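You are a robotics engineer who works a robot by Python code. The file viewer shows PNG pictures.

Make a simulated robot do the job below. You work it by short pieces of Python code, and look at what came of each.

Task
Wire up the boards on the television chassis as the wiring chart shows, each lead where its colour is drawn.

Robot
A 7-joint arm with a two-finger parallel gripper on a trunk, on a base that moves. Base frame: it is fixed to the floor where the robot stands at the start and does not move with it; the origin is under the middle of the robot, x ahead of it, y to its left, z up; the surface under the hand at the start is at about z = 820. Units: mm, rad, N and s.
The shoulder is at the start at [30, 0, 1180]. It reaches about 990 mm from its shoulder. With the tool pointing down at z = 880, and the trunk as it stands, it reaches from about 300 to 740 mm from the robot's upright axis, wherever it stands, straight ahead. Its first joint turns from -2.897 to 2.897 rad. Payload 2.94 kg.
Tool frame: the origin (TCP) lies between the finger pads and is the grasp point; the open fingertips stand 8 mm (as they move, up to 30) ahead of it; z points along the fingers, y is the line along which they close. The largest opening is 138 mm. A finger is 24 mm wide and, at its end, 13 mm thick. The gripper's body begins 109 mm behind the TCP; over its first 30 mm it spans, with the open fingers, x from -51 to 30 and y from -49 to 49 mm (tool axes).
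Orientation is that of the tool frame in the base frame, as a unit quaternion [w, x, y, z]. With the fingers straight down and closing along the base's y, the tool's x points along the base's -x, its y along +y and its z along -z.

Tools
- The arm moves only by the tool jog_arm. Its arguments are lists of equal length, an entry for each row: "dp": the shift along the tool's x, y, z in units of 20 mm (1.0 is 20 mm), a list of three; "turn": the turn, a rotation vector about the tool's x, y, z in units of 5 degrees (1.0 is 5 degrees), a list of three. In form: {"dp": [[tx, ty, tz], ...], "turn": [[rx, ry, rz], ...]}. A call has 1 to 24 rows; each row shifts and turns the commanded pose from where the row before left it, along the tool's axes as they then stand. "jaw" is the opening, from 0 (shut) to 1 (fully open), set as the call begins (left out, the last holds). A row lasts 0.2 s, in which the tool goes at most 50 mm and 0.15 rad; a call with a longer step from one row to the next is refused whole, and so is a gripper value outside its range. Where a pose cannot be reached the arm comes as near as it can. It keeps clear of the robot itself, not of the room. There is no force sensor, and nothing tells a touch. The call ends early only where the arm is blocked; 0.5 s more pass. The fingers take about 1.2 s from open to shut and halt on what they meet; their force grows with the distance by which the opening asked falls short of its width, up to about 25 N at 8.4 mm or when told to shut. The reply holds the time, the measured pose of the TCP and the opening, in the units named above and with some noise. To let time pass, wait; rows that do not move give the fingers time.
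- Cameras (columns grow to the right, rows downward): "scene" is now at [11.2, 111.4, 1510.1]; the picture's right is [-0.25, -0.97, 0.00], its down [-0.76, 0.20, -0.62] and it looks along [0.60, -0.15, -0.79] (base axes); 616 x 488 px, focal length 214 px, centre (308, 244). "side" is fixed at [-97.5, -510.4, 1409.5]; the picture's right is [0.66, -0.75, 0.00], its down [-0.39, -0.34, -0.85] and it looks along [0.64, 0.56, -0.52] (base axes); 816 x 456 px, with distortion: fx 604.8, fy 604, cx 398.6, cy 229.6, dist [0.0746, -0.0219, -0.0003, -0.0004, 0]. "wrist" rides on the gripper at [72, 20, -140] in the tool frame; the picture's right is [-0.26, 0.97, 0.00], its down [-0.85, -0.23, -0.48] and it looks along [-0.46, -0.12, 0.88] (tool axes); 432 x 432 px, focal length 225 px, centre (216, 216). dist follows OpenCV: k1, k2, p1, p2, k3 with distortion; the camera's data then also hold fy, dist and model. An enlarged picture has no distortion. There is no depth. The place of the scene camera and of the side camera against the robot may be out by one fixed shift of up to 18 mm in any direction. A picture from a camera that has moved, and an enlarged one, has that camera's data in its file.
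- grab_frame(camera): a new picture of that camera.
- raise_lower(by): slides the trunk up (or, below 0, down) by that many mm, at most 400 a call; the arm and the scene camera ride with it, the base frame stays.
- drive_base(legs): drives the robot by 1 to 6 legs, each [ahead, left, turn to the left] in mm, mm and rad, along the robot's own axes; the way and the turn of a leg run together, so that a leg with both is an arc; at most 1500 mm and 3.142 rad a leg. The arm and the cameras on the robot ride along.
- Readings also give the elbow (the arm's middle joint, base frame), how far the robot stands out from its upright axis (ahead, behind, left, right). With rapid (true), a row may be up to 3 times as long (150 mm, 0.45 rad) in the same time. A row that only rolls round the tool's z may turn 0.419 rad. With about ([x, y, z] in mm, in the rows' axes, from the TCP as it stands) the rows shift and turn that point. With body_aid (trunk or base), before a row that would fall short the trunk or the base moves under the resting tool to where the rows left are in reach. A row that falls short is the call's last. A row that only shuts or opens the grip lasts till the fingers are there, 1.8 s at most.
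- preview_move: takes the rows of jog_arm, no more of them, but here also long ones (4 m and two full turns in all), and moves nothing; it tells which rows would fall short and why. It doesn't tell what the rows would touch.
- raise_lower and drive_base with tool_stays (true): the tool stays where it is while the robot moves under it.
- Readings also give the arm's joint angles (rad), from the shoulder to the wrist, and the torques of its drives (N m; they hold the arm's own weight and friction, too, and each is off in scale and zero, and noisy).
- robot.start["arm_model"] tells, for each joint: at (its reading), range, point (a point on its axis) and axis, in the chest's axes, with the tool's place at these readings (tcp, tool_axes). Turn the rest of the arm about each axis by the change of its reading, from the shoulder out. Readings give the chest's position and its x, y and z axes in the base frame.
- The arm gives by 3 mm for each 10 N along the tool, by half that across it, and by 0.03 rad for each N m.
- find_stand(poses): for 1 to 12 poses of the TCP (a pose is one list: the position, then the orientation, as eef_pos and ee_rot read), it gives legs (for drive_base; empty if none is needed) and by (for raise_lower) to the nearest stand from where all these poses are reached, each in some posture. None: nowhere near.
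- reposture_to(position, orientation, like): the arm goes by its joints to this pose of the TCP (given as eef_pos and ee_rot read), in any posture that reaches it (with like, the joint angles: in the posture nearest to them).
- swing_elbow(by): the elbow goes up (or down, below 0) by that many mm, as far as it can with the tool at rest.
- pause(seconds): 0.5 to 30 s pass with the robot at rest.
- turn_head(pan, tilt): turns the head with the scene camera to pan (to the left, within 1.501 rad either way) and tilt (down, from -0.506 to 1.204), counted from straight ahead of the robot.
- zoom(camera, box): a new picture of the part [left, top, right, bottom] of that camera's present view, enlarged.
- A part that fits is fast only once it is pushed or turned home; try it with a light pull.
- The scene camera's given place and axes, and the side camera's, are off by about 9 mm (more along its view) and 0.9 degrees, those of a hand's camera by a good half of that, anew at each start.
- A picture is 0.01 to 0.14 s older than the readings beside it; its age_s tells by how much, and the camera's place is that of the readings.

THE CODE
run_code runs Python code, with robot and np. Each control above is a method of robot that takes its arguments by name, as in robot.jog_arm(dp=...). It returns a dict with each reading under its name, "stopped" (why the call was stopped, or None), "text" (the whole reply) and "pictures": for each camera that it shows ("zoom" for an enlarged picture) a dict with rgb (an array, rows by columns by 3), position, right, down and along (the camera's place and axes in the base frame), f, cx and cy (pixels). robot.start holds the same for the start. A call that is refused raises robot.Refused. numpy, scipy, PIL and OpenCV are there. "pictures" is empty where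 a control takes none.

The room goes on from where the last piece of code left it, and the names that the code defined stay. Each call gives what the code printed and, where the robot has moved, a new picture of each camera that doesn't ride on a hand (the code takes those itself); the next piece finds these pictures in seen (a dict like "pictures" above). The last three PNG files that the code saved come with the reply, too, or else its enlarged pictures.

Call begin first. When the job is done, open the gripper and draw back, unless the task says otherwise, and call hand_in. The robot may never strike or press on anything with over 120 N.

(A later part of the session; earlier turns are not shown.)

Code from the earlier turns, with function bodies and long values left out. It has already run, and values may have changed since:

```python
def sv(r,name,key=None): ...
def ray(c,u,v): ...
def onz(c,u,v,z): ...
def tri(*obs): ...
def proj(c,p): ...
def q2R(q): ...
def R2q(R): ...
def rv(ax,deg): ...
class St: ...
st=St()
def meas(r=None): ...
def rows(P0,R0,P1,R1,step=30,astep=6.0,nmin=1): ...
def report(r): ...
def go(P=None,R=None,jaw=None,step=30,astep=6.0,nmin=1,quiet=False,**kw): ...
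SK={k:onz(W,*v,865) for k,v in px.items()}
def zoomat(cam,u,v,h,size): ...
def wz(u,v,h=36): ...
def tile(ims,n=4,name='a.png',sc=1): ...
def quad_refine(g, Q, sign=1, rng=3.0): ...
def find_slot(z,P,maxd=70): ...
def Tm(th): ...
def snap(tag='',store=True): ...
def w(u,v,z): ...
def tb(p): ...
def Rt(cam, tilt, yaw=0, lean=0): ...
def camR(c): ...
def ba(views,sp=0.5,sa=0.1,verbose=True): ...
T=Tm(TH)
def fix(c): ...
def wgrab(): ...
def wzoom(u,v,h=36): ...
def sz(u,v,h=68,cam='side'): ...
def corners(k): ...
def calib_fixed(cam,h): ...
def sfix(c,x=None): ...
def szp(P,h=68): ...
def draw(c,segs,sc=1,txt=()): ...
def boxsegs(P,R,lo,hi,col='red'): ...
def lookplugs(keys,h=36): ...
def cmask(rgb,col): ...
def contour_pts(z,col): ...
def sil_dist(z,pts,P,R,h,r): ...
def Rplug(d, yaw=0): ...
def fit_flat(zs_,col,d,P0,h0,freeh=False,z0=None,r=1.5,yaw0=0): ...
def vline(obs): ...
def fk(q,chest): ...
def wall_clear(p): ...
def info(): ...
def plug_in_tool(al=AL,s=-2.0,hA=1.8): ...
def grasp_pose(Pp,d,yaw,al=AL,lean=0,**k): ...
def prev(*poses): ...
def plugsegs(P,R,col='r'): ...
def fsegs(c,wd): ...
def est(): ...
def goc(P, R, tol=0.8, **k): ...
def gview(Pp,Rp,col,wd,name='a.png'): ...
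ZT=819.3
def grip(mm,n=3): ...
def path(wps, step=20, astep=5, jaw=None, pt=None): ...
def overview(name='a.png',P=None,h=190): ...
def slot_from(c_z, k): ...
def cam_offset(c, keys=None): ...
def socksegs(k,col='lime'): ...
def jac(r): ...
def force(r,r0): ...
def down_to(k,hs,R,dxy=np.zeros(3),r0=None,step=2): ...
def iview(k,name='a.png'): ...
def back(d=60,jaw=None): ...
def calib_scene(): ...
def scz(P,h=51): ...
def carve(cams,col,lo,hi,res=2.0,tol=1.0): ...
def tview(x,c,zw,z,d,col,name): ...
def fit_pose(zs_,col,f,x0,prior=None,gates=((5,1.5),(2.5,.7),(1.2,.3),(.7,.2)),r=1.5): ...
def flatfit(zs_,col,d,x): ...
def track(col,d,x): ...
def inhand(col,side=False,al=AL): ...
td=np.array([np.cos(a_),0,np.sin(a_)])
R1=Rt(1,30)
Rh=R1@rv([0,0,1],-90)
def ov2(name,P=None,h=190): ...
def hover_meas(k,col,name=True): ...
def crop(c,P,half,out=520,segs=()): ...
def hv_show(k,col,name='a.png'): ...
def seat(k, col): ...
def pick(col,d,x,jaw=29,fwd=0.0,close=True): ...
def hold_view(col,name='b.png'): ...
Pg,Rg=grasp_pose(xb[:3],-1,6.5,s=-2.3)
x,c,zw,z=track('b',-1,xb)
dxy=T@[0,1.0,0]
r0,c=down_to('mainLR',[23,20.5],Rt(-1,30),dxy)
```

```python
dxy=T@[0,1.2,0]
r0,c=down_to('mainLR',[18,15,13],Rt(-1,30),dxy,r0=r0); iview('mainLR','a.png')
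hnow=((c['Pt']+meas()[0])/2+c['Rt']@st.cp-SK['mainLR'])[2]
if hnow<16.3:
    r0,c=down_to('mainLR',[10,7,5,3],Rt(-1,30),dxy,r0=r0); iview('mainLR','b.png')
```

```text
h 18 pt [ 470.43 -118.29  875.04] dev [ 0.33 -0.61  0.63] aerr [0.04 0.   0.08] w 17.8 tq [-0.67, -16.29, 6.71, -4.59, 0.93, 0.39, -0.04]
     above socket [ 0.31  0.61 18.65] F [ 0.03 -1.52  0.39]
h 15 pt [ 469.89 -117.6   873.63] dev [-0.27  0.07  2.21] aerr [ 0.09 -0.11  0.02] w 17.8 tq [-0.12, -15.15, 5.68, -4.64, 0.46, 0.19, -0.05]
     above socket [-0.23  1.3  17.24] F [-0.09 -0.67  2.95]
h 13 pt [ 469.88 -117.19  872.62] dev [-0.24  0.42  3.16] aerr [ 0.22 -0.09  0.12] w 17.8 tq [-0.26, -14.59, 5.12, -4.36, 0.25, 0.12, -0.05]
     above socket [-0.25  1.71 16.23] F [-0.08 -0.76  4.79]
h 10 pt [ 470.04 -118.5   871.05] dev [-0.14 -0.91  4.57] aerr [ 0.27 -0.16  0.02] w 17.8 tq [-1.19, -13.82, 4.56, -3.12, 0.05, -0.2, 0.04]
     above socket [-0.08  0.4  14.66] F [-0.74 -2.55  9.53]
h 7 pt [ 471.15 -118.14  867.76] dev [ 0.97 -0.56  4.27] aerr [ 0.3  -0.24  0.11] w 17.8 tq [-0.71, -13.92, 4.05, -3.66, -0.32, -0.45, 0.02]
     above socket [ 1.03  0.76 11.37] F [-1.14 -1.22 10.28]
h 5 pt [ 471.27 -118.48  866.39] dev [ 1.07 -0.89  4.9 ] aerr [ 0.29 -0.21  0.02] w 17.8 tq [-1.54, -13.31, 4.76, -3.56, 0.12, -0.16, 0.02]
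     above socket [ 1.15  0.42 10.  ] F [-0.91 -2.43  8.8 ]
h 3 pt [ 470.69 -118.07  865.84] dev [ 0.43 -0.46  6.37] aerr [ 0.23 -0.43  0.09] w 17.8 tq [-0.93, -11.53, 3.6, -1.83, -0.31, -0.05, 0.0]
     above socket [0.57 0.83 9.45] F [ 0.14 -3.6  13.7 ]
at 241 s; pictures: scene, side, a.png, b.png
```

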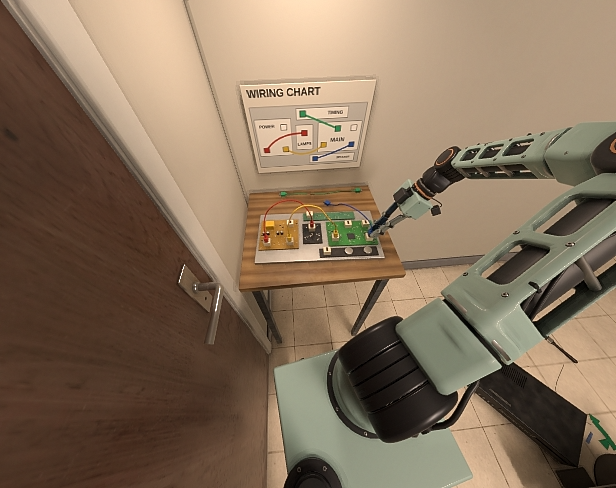

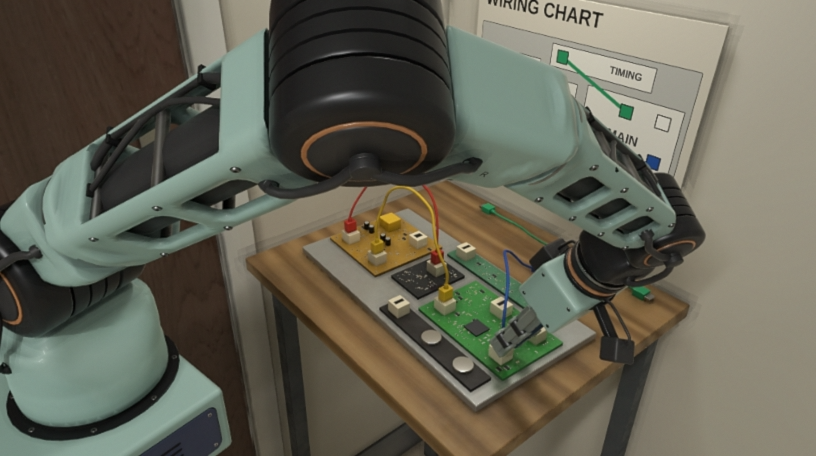

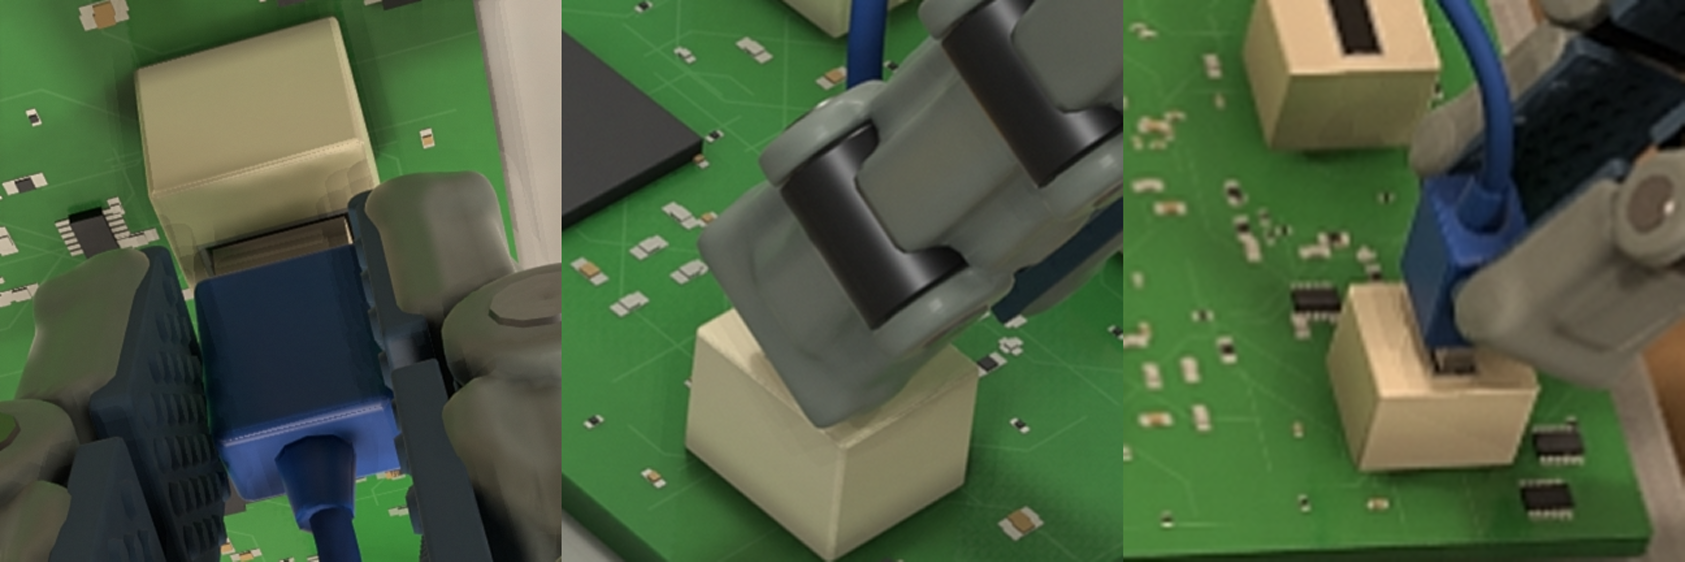

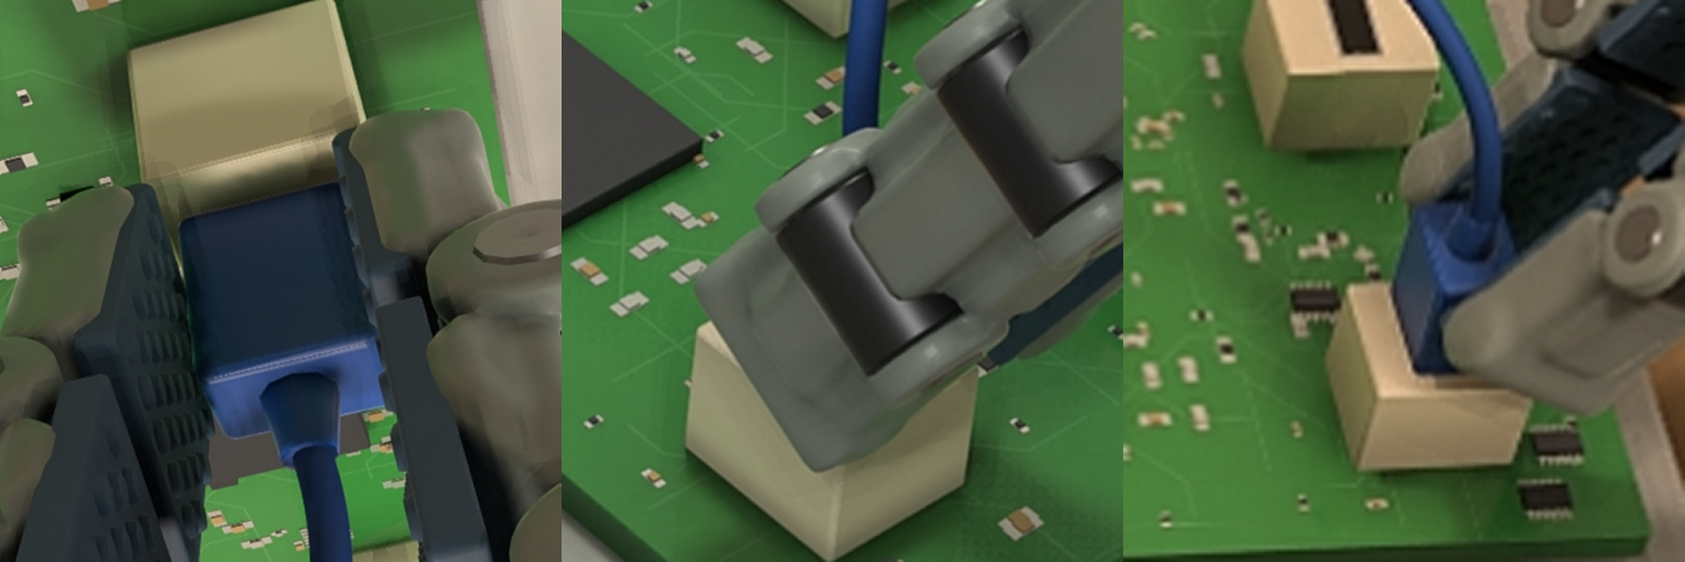

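```python
r0,c=down_to('mainLR',[1,7,11,9.5],Rt(-1,30),dxy,r0=r0)
grip(28,4); back(90)
path([(w(470,-190,1020),Rt(-1,10))])
r=robot.swing_elbow(by=150); st.last=r; info(); st.off=est()[0]-st.P; print(st.off)
go(w(540,-130,1060),Rt(-1,0,-90)); go(w(610,-70,1020),Rt(1,10,-40)); info()
im=seat('mainLR','b')
c=wgrab(); p0=w(695,15,ZT+7)
zw=wzoom(*proj(c,p0)); z=szp(p0)
tile([c['rgb'],zw['rgb'],z['rgb'][10:442,192:624],im],4,'a.png')
```

```text
h 1 pt [ 470.7  -118.12  865.76] dev [ 0.46 -0.56  8.25] aerr [ 0.34 -0.39  0.12] w 17.8 tq [-1.86, -11.11, 2.85, -2.17, -0.64, -0.61, -0.04]
     above socket [0.58 0.78 9.37] F [-1.38 -3.43 16.76]
h 7 pt [ 470.74 -118.5   866.34] dev [ 0.52 -0.84  2.91] aerr [ 0.11 -0.25  0.01] w 17.8 tq [-1.31, -15.55, 5.93, -3.84, 0.61, 0.0, 0.08]
     above socket [0.61 0.4  9.95] F [-0.78 -2.43  4.76]
h 11 pt [ 470.44 -118.51  865.68] dev [ 0.29 -0.71 -1.63] aerr [-0.24 -0.09  0.02] w 17.8 tq [-1.44, -17.97, 8.73, -4.74, 1.89, 0.72, 0.04]
     above socket [0.32 0.39 9.29] F [-0.01 -3.02 -4.88]
h 9.5 pt [ 470.47 -118.49  865.65] dev [ 0.34 -0.66 -0.13] aerr [-0.33 -0.07  0.04] w 17.8 tq [-1.99, -16.31, 8.38, -4.72, 1.88, 0.6, 0.0]
     above socket [0.35 0.41 9.26] F [-0.54 -3.63 -3.08]
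width 28.0 None
pt [ 470.69 -162.    945.21] dev [0.55 0.6  1.3 ] aerr [ 0.25 -0.06  0.03] w 28.0 tq [-0.48, -17.02, 6.51, -5.94, 0.89, 0.45, 0.04]
pt [ 470.81 -189.23 1021.46] dev [0.91 0.72 1.44] aerr [ 0.09  0.29 -0.24] w 28.0 tq [0.17, -14.59, 4.31, -7.24, 0.44, 0.11, -0.02]
q [1.183, 0.476, 0.611, 1.571, -0.108, 1.248, -1.93] wrist [ 471.95 -247.95 1315.45] clear(back,left) wrist [326.6  576.39] elbow [639.18 451.34] chest z 1109.4
[1.3  0.41 3.21]
t 252.1 p [ 502.4 -243.  1061.8] err [ 2.44 -1.04  1.8 ] aerr [0.25 0.2  0.23] w 28.0 stop None
t 256.8 p [ 582.1 -198.7 1021.3] err [ 0.98 -0.47  1.3 ] aerr [-0.01 -0.07  0.14] w 28.0 stop None
q [0.339, 0.585, -0.117, 1.381, 0.25, 1.112, 1.943] wrist [ 581.22 -106.33 1288.89] clear(back,left) wrist [209.4  440.24] elbow [531.69 343.3 ] chest z 1109.5
mainLR centre above socket 10.8 [-0.17  0.21] [0.19] [134]
at 257 s; pictures: scene, side, a.png
```

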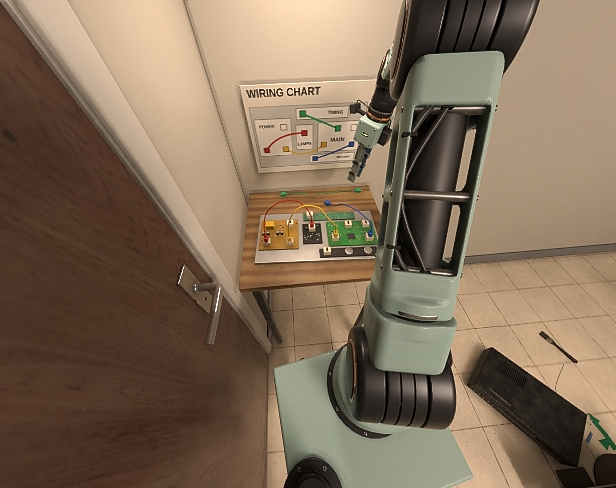

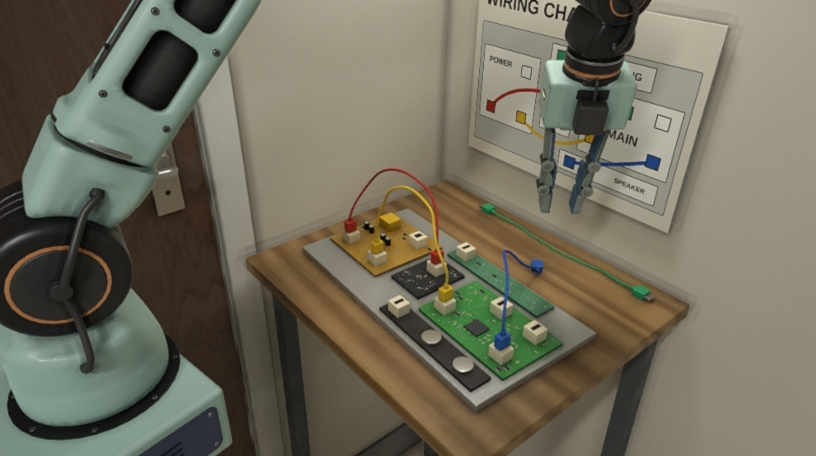

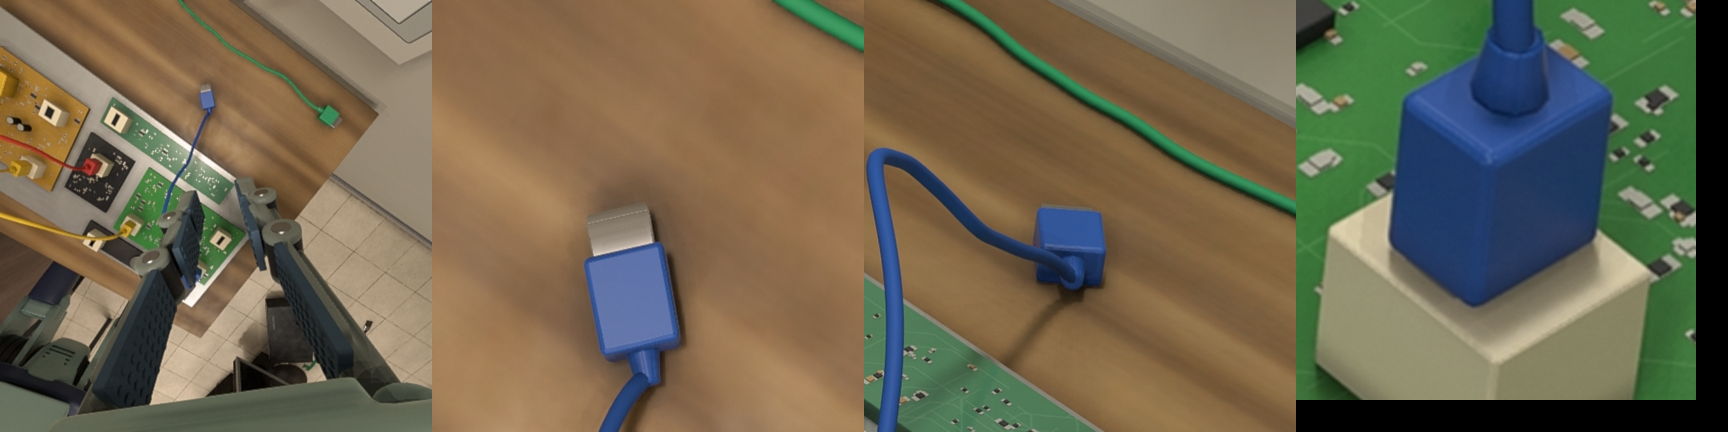

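```python
p0=onz(zw,632-432,300,ZT+10); p0[2]=ZT+7
x=flatfit([zw,z],'b',1,np.r_[p0,-35]); xb2=x.copy()
cab=carve([c,szp(w(580,-50,880),120),scz(w(580,-50,880))],'b',[455,-135,825],[690,20,960],2,1.5)
Rp=Rplug(1,x[3]); q=(cab@T.T-x[:3])@Rp
for s0 in range(-250,-10,15):
    m=q[(q[:,2]>=s0)&(q[:,2]<s0+15)]
    if len(m): print(s0,len(m),'lat',np.percentile(m[:,0],[10,50,90]),'h',np.percentile(7-m[:,1],[10,50,90]))
for k in SK: print(k,((SK[k]-x[:3])@Rp)[[2,0]])
Pg,Rg=grasp_pose(x[:3],1,x[3]); prev((Pg+[0,0,90],Rg),(Pg,Rg))
```

```text
plug [678.91   6.97 826.3 ] yaw -43.8 [0.07, 0.28] [175, 96]
-250 20 lat [-74.54 -66.63 -58.78] h [43.7 54.7 61.9]
-235 77 lat [-65.64 -58.72 -55.83] h [47.7 53.7 91.7]
-220 38 lat [-65.35 -63.89 -62.43] h [ 95.1  97.7 101.7]
-205 6 lat [-63.71 -62.32 -62.29] h [102.7 103.7 105.7]
-115 8 lat [-60.2  -58.76 -57.31] h [ 97.7 100.7 101.7]
-55 12 lat [-25.11 -23.67 -22.23] h [37.9 40.7 43.5]
-25 102 lat [-4.34 -1.64  1.18] h [ 7.7 13.7 21.7]
spk [-160.42 -209.54]
mainLL [-145.36 -143.44]
mainUL [-143.33  -62.02]
mainLR [-235.32  -63.69]
mainUR [-190.17  -16.85]
timing [  -2.9  -118.18]
lamps [ -53.02 -162.97]
powL [  20.57 -317.25]
powR [ -37.04 -261.73]
powU [  21.95 -200.49]
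3 every row is in reach
at 257 s; pictures: scene, side, 947_zoom.png, 950_zoom.png
```

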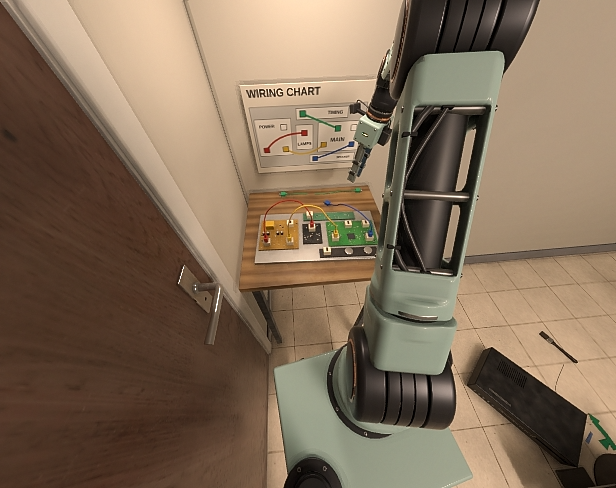

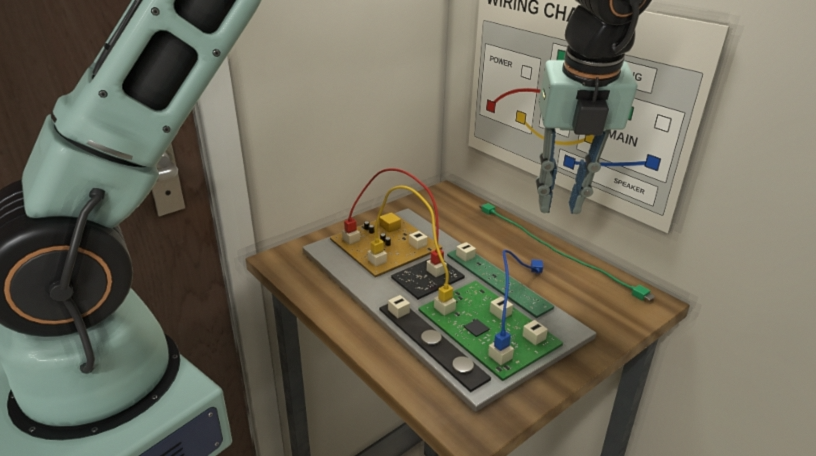

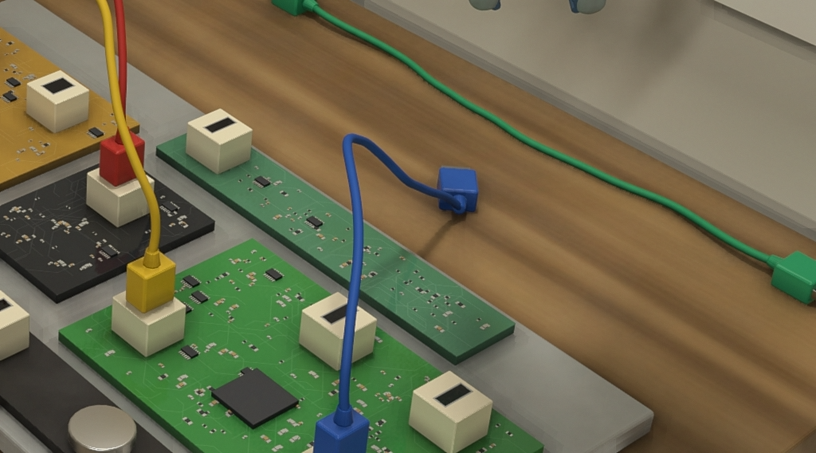

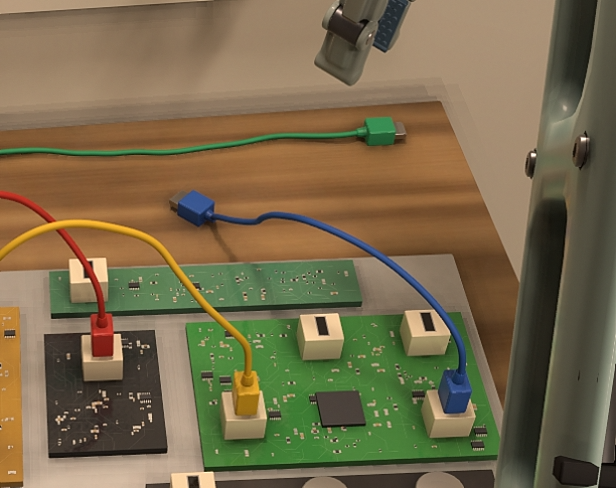

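```python
go(w(660,-15,990),Rt(1,45,-42),jaw=28/138); info()
Pg,Rg=grasp_pose(x[:3],1,x[3]); c=goc(Pg+[0,0,70],Rg); info()
for i,h in enumerate([40,22,10,4,0]):
    Pg,Rg=grasp_pose(x[:3],1,x[3],s=-1.5)
    c=goc(Pg+[0,0,h],Rg,step=6)
    x,c,zw,z=track('b',1,x); print('   in tool',c['Rt'].T@(x[:3]-c['Pt']),st.last['joint torques'])
tview(x,c,zw,z,1,'b','a.png'); ov2('b.png',w(580,-50,860))
```

```text
t 258.4 p [ 644.  -155.5  992.9] err [ 2.32 -0.37  2.9 ] aerr [-0.07  0.14 -0.05] w 28.0 stop None
q [0.726, 0.637, 0.272, 1.642, 0.88, 0.731, 1.356] wrist [ 532.04 -156.78 1184.78] clear(back,left) wrist [261.4  488.23] elbow [546.82 420.22] chest z 1109.0
at [664.5   -9.45 915.38] err [ 0.37 -0.99 -0.18] off [1.37 0.19 3.12] aerr [-0.08 -0.17  0.11] w 28.0 stop None
q [0.979, 0.913, 0.525, 1.738, 1.265, 0.618, 0.74] wrist [ 501.53 -178.95 1050.43] clear(back,left) wrist [293.15 508.88] elbow [535.51 508.61] chest z 1109.0
at [664.04  -8.47 885.12] err [-0.43 -0.37 -0.44] off [1.15 0.   2.9 ] aerr [-0.1  -0.05  0.2 ] w 28.0 stop None
plug [678.73   6.1  826.3 ] yaw -43.3 [0.05] [189]
   in tool [-39.84  -0.05  47.45] [-0.43, -19.03, 5.39, -5.28, 0.55, 1.2, 0.03]
at [664.31  -9.25 867.26] err [-0.1  -0.16 -0.29] off [ 1.1  -0.08  2.75] aerr [-0.05 -0.09  0.2 ] w 28.0 stop None
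plug [679.24   5.87 826.3 ] yaw -43.5 [0.05] [206]
   in tool [-24.65   0.48  39.98] [-0.41, -18.54, 5.69, -5.07, 0.55, 1.27, -0.02]
at [664.46  -9.1  854.5 ] err [-0.41  0.16 -1.06] off [0.89 0.   2.22] aerr [-0.02 -0.   -0.15] w 28.0 stop None
plug [678.22   5.86 826.3 ] yaw -43.5 [0.05] [195]
   in tool [-13.61   0.23  31.41] [0.4, -18.85, 5.97, -4.42, 0.64, 1.2, -0.04]
at [662.42  -7.92 850.03] err [-1.43  1.35  0.47] off [0.18 0.68 2.46] aerr [ 0.08  0.11 -0.08] w 28.0 stop None
plug [677.69   7.65 826.3 ] yaw -43.2 [0.05] [231]
   in tool [-9.1   0.97 31.14] [0.29, -19.13, 6.25, -4.58, 0.6, 1.29, -0.04]
at [663.3   -7.76 846.42] err [-0.1  -0.21  0.86] off [0.13 0.57 2.88] aerr [0.02 0.02 0.16] w 28.0 stop None
plug [679.27   8.79 826.3 ] yaw -60.1 [0.29] [172]
   in tool [-4.84  0.37 30.28] [-0.19, -18.93, 5.76, -5.0, 0.47, 1.38, 0.03]
at 264 s; pictures: scene, side, a.png, b.png
```

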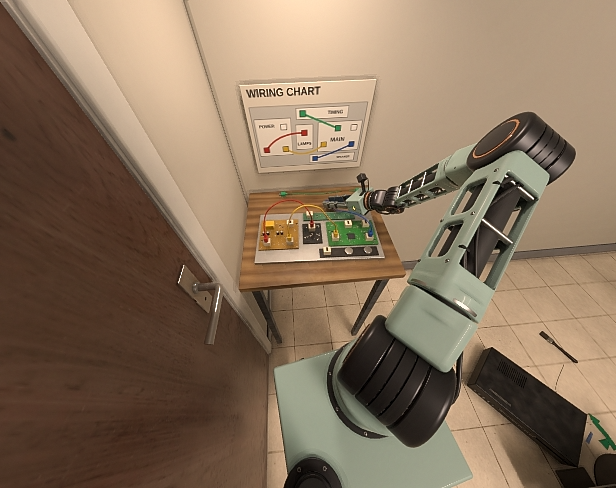

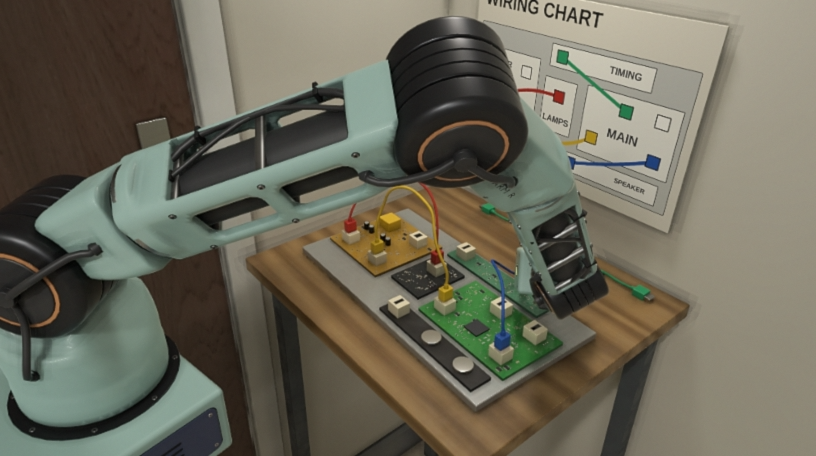

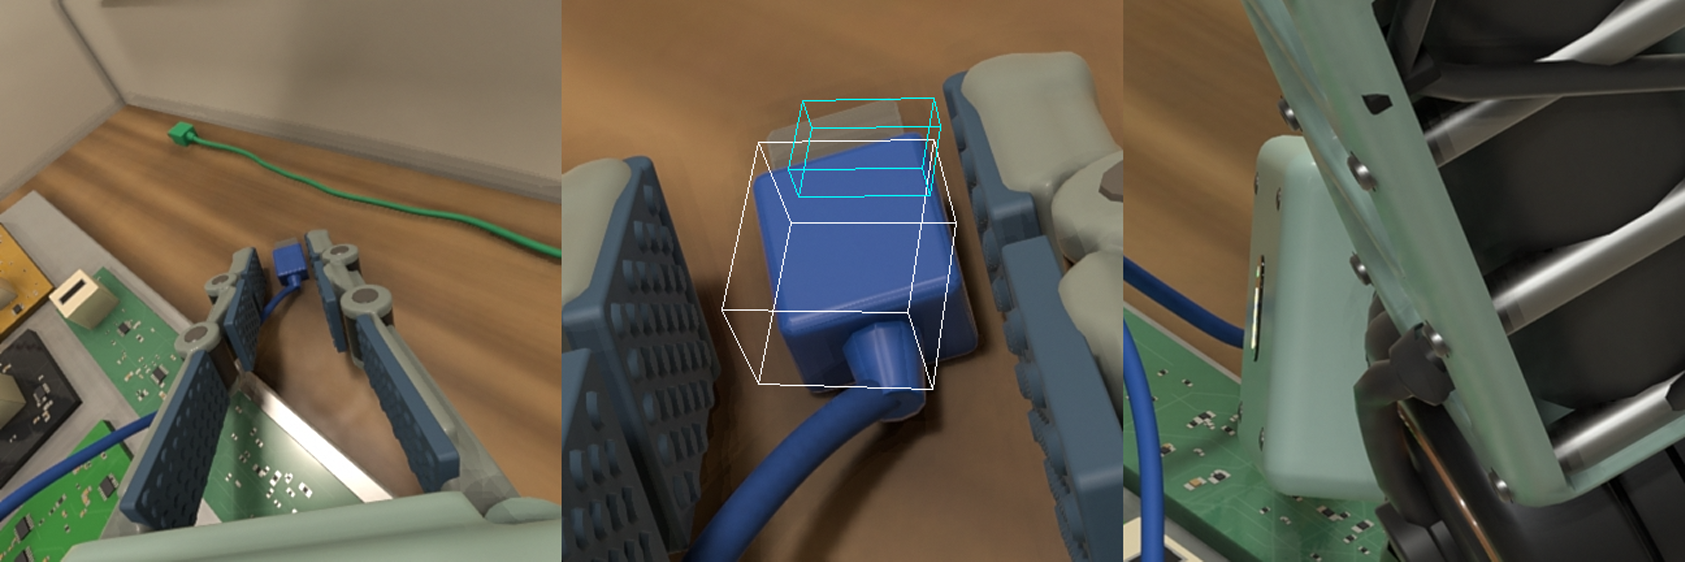

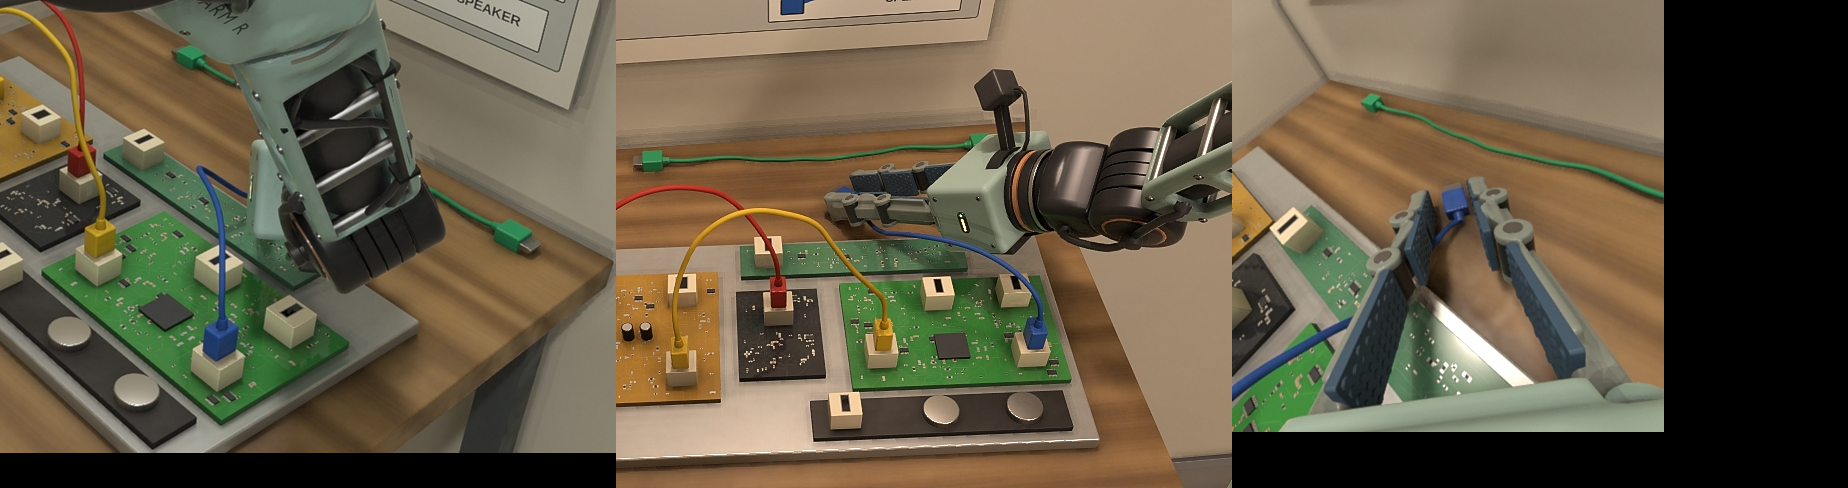

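```python
def refit(zw,col,d,x):
    best=None
    for du in(-2.5,0,2.5):
        for ds in(0,3):
            p=x[:3]+Rplug(d,x[3])@[du,0,ds]
            y,mad,n=fit_pose([zw],col,lambda y:(np.r_[y[:2],ZT+7],Rplug(d,y[2])),[p[0],p[1],x[3]],gates=((2.5,.7),(1.2,.3),(.7,.2)))
            sc=n[0]/(0.1+mad[0])
            if best is None or sc>best[0]: best=(sc,y,mad,n)
    _,y,mad,n=best; x=np.r_[y[:2],ZT+7,y[2]]; print('plug',tb(x[:3]),'yaw',round(y[2],1),mad,n); return x
x[3]=-41; x=refit(zw,'b',1,x); print('   in tool',c['Rt'].T@(x[:3]-c['Pt']))
Pg,Rg=grasp_pose(x[:3],1,-42.5,s=-1.5)
c=goc(Pg,Rg,step=4); zw=wzoom(*proj(c,x[:3])); x=refit(zw,'b',1,x); print('   in tool',c['Rt'].T@(x[:3]-c['Pt']))
grip(17.5); grip(0); st.cp,st.Rp=plug_in_tool()
c=path([(x[:3]+T@[-6,-4,25],Rg)],step=6); hold_view('b','a.png')
```

```text
plug [680.24   6.66 826.3 ] yaw -41.1 [0.04] [266]
   in tool [-5.29  2.53 29.5 ]
at [666.1   -7.73 844.91] err [-0.05  0.99 -0.65] off [0.11 1.07 2.56] aerr [ 0.06 -0.03 -0.08] w 28.0 stop None
plug [682.9    7.53 826.3 ] yaw -36.5 [0.04] [277]
   in tool [-4.26  1.51 28.72]
width 19.3 None
width 18.4 None
pt [676.27   2.07 851.72] dev [-0.65 -1.45  0.41] aerr [-0.01 -0.03 -0.03] w 18.4 tq [-0.26, -19.39, 5.4, -5.34, 0.52, 1.35, 0.03]
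at 268 s; pictures: scene, side, a.png
```

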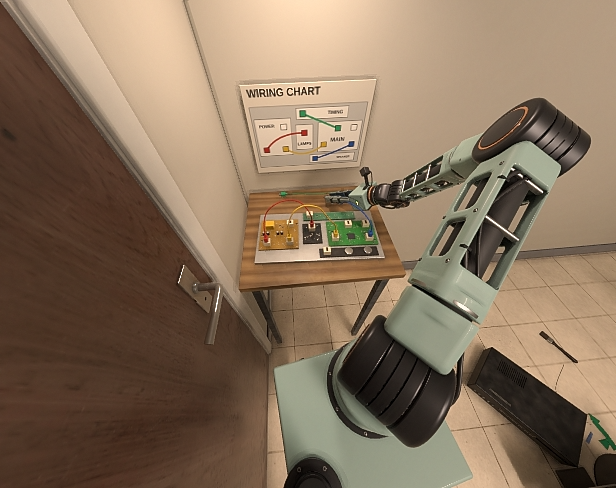

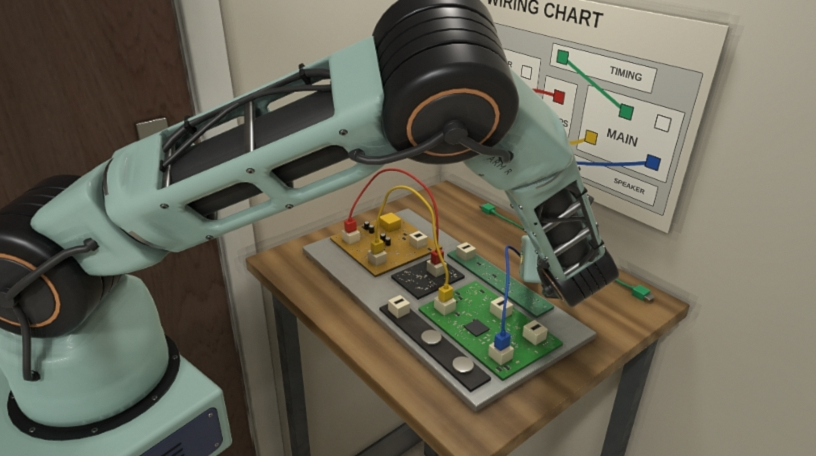

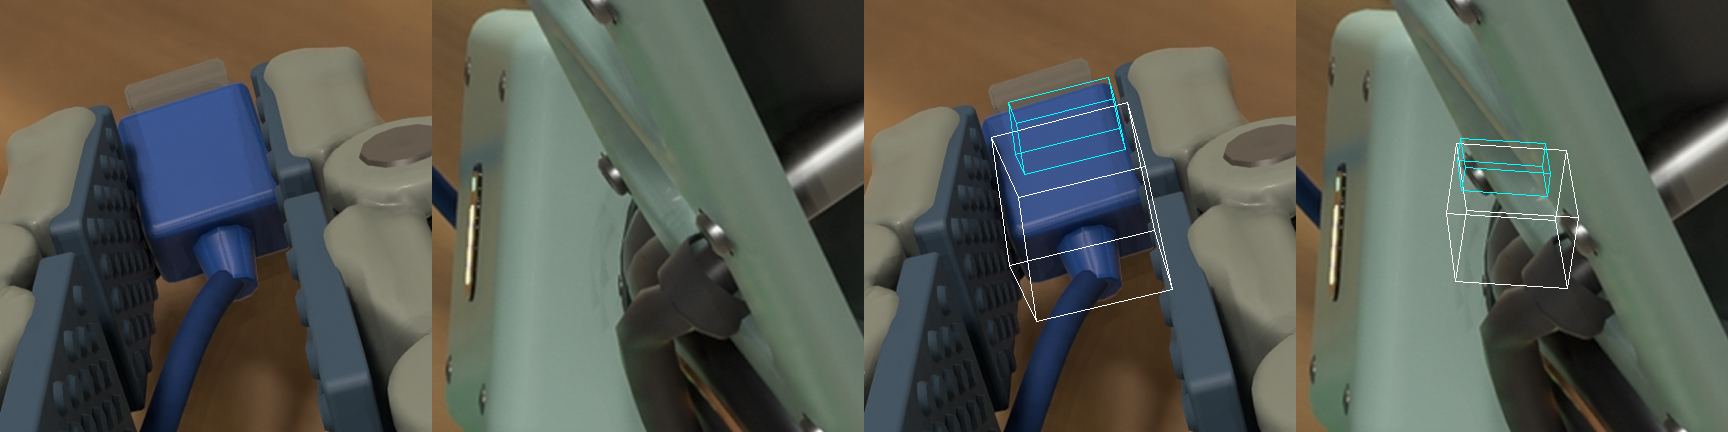

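```python
Pn=w(697,12,ZT+7); Pg,Rg=grasp_pose(Pn,1,-57,s=-2.0)
prev((Pg+[0,0,25],Rg),(Pg,Rg))
c=goc(Pg+[0,0,25],Rg,step=8,astep=3); info()
c=goc(Pg+[0,0,6],Rg,step=5); print(st.last['joint torques'])
c=goc(Pg+[0,0,0.5],Rg,step=3); print(st.last['joint torques'])
grip(27,4)
x=np.r_[Pn+Rplug(1,-57)[:,2]*5,-53]
c=wgrab(); zw=wzoom(*proj(c,x[:3])); x=refit(zw,'b',1,x); print('   in tool',c['Rt'].T@(x[:3]-c['Pt'])); tview(x,c,zw,szp(x[:3]),1,'b','a.png'); ov2('b.png',w(580,-50,860))
```

```text
2 every row is in reach
at [679.34  -0.56 869.49] err [ 0.26 -0.92 -1.07] off [0.24 0.61 2.02] aerr [-0.    0.05  0.25] w 18.4 stop None
q [1.044, 1.047, 0.693, 1.84, 1.916, 0.363, 0.117] wrist [ 483.3  -129.74 1007.82] clear(back,left) wrist [308.63 458.76] elbow [531.85 537.28] chest z 1111.5
at [678.55  -0.06 852.18] err [-0.53 -0.42  0.62] off [-0.03  0.39  2.33] aerr [0.   0.07 0.25] w 18.4 stop None
[-0.39, -17.83, 6.72, -4.34, 0.15, 1.66, -0.04]
at [678.91  -0.36 845.39] err [-0.17 -0.72 -0.67] off [-0.12  0.03  2.  ] aerr [0.01 0.05 0.2 ] w 18.4 stop None
[-0.29, -18.09, 6.75, -4.12, 0.08, 1.63, 0.0]
width 27.2 None
plug [699.74  13.37 826.3 ] yaw -52.2 [0.03] [250]
   in tool [-4.07 -0.42 31.4 ]
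at 272 s; pictures: scene, side, a.png, b.png
```

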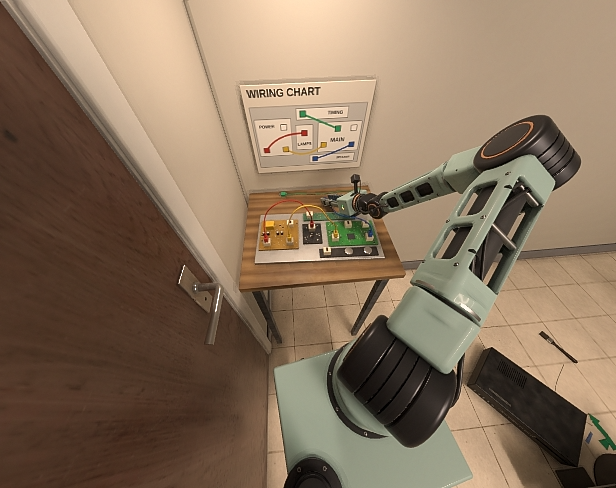

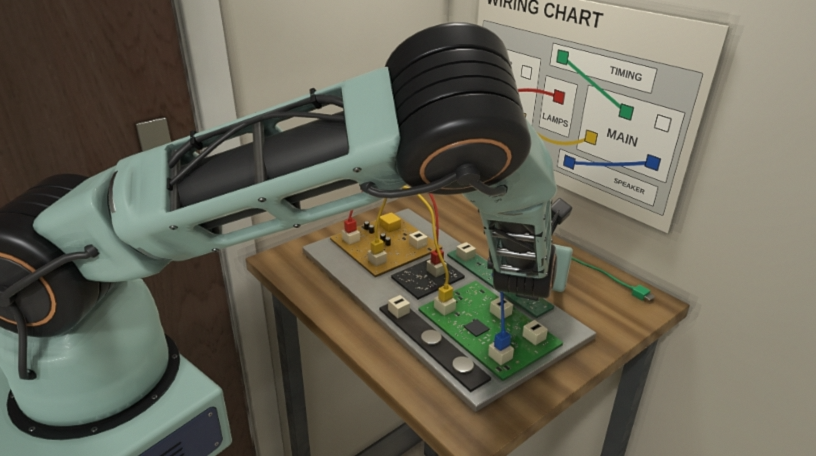

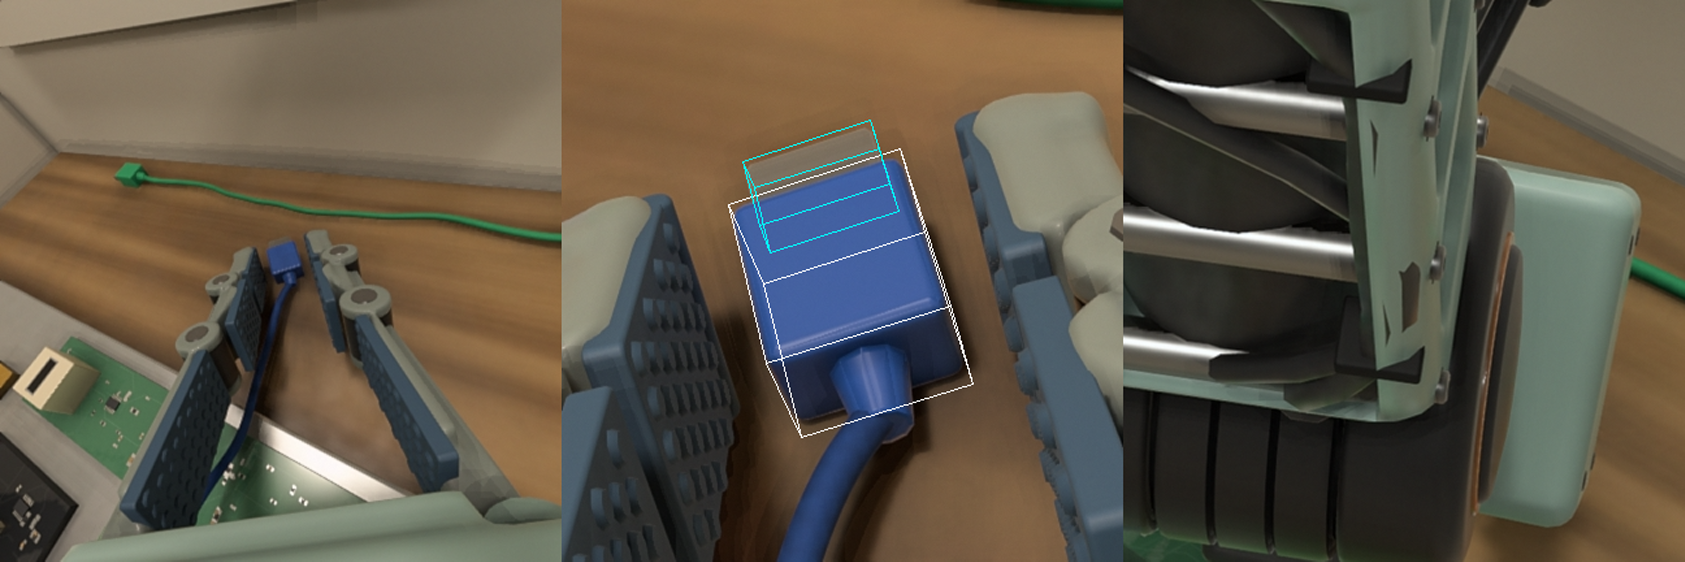

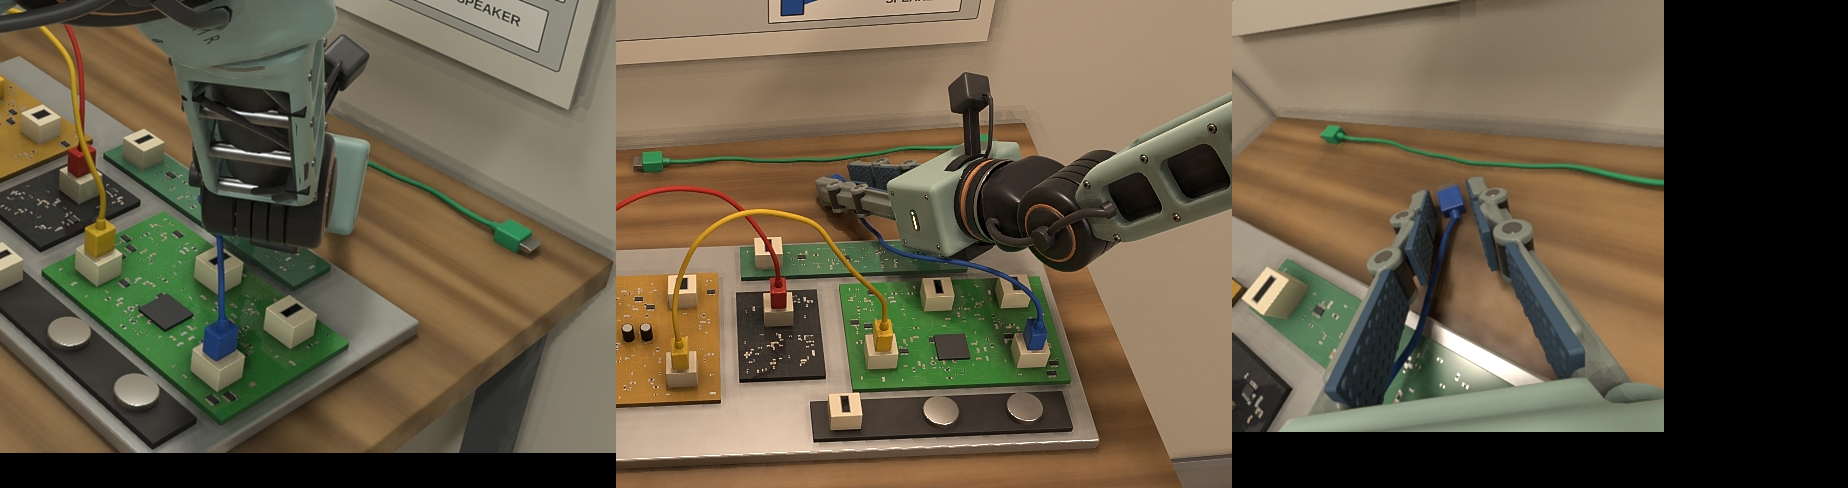

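```python
Pg,Rg=grasp_pose(x[:3],1,-53,s=-1.8)
c=goc(Pg,Rg,step=3,astep=2); zw=wzoom(*proj(c,x[:3])); x=refit(zw,'b',1,x); print('   in tool',c['Rt'].T@(x[:3]-c['Pt']),st.last['joint torques'])
grip(17.5); grip(0); st.cp,st.Rp=plug_in_tool()
c=path([(x[:3]+T@[-8,-5,25],Rg)],step=6); hold_view('b','a.png'); info()
```

```text
at [682.93   1.82 846.85] err [0.09 1.18 1.29] off [-0.07  0.62  2.65] aerr [0.31 0.19 0.12] w 27.2 stop None
plug [698.96  14.87 826.3 ] yaw -52.0 [0.05] [209]
   in tool [-6.49 -0.2  28.82] [-0.14, -18.47, 7.12, -4.2, 0.21, 1.4, 0.01]
width 18.3 None
width 18.3 None
pt [690.73   9.44 851.5 ] dev [-0.15 -0.53  0.2 ] aerr [0.23 0.19 0.08] w 18.3 tq [-0.63, -18.45, 7.4, -4.63, 0.15, 1.6, 0.02]
q [1.08, 1.072, 0.712, 1.805, 1.623, 0.36, 0.337] wrist [ 486.95 -147.09 1005.48] clear(back,left) wrist [305.95 476.28] elbow [538.49 548.37] chest z 1110.6
at 276 s; pictures: scene, side, a.png
```

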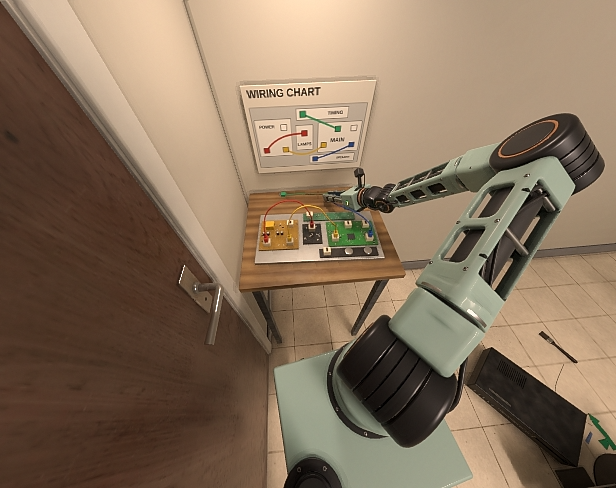

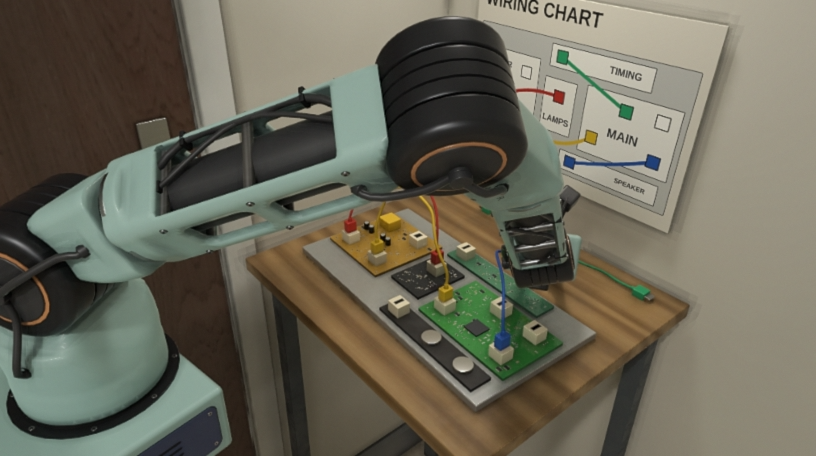

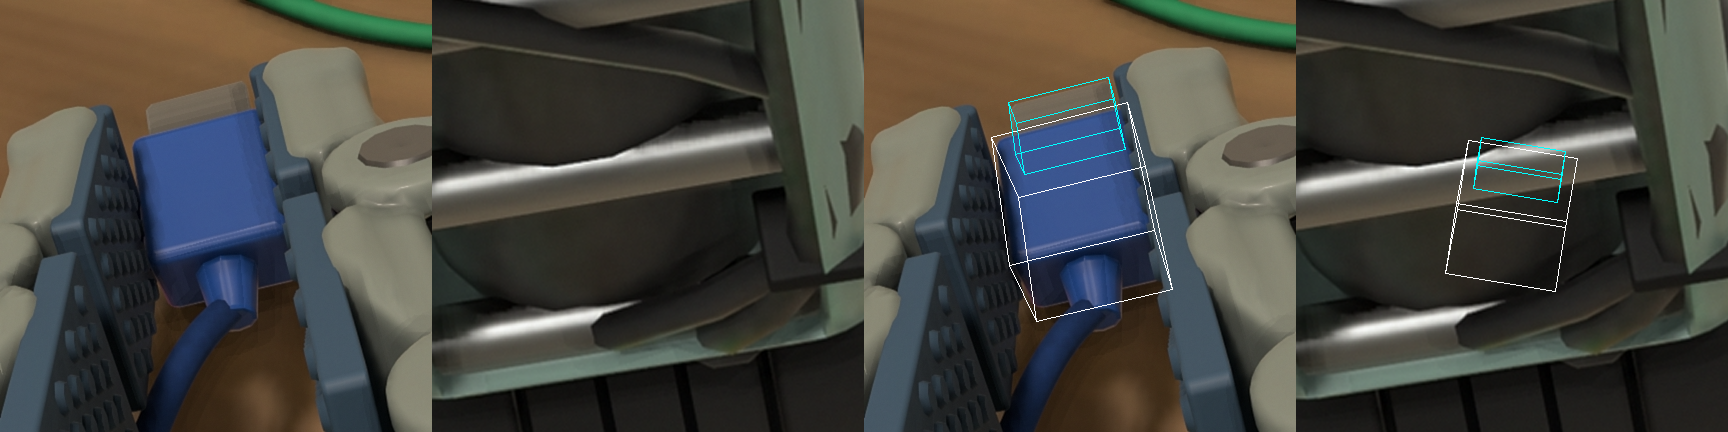

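```python
path([(w(645,-10,920),Rt(1,45,-35)),(w(570,-30,1000),R1)]); info()
path([(w(480,-30,1035),Rh)]); info(); ov2('a.png',w(480,-40,930))
path([(w(395,-10,1000),Rt(-1,30))]); info(); ov2('b.png',w(480,-40,930))
path([(w(395,36,925),Rt(-1,30)),(SK['spk']+[0,0,45],Rt(-1,30))],step=12); st.off=(st.off+st.lastoff)/2; info(); ov2('c.png',w(480,-40,900))
```

```text
pt [ 570.46  -31.46 1000.25] dev [ 0.48 -1.5   0.24] aerr [ 0.09  0.11 -0.14] w 18.3 tq [-0.26, -18.16, 1.71, -8.01, 0.85, 0.34, -0.03]
q [0.682, 0.642, 0.222, 1.377, 0.382, 1.309, 1.159] wrist [ 571.26 -176.99 1262.99] clear(back,left) wrist [223.32 510.4 ] elbow [541.21 414.64] chest z 1110.6
pt [ 481.07  -31.71 1034.79] dev [ 1.21 -1.69 -0.16] aerr [-0.11  0.18  0.27] w 18.3 tq [-0.4, -13.29, 2.72, -7.76, 0.73, 0.51, -0.01]
q [1.052, 0.419, 0.565, 1.705, 0.291, 1.255, -0.414] wrist [ 477.19 -181.13 1293.89] clear(back,left) wrist [317.62 509.84] elbow [631.38 422.35] chest z 1109.4
pt [ 395.11  -11.78 1001.12] dev [ 0.16 -1.71  1.18] aerr [-0.21  0.02  0.11] w 18.4 tq [-0.61, -8.79, 2.72, -7.06, 0.72, 0.52, -0.01]
q [1.447, 0.335, 0.92, 2.033, 0.257, 1.086, -2.032] wrist [ 397.08 -166.35 1258.33] clear(back,left) wrist [396.9  491.06] elbow [689.28 424.63] chest z 1109.1
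pt [416.36  35.07 902.76] dev [-0.19 -0.95  1.42] aerr [-0.17  0.11  0.1 ] w 18.4 tq [0.14, -12.11, 4.18, -5.06, 0.71, 0.3, 0.0]
q [1.21, 0.56, 0.817, 2.105, 0.154, 0.768, -1.925] wrist [ 418.58 -119.35 1159.75] clear(back,left) wrist [372.77 445.12] elbow [627.36 470.19] chest z 1109.1
at 291 s; pictures: scene, side, a.png, b.png, c.png
```

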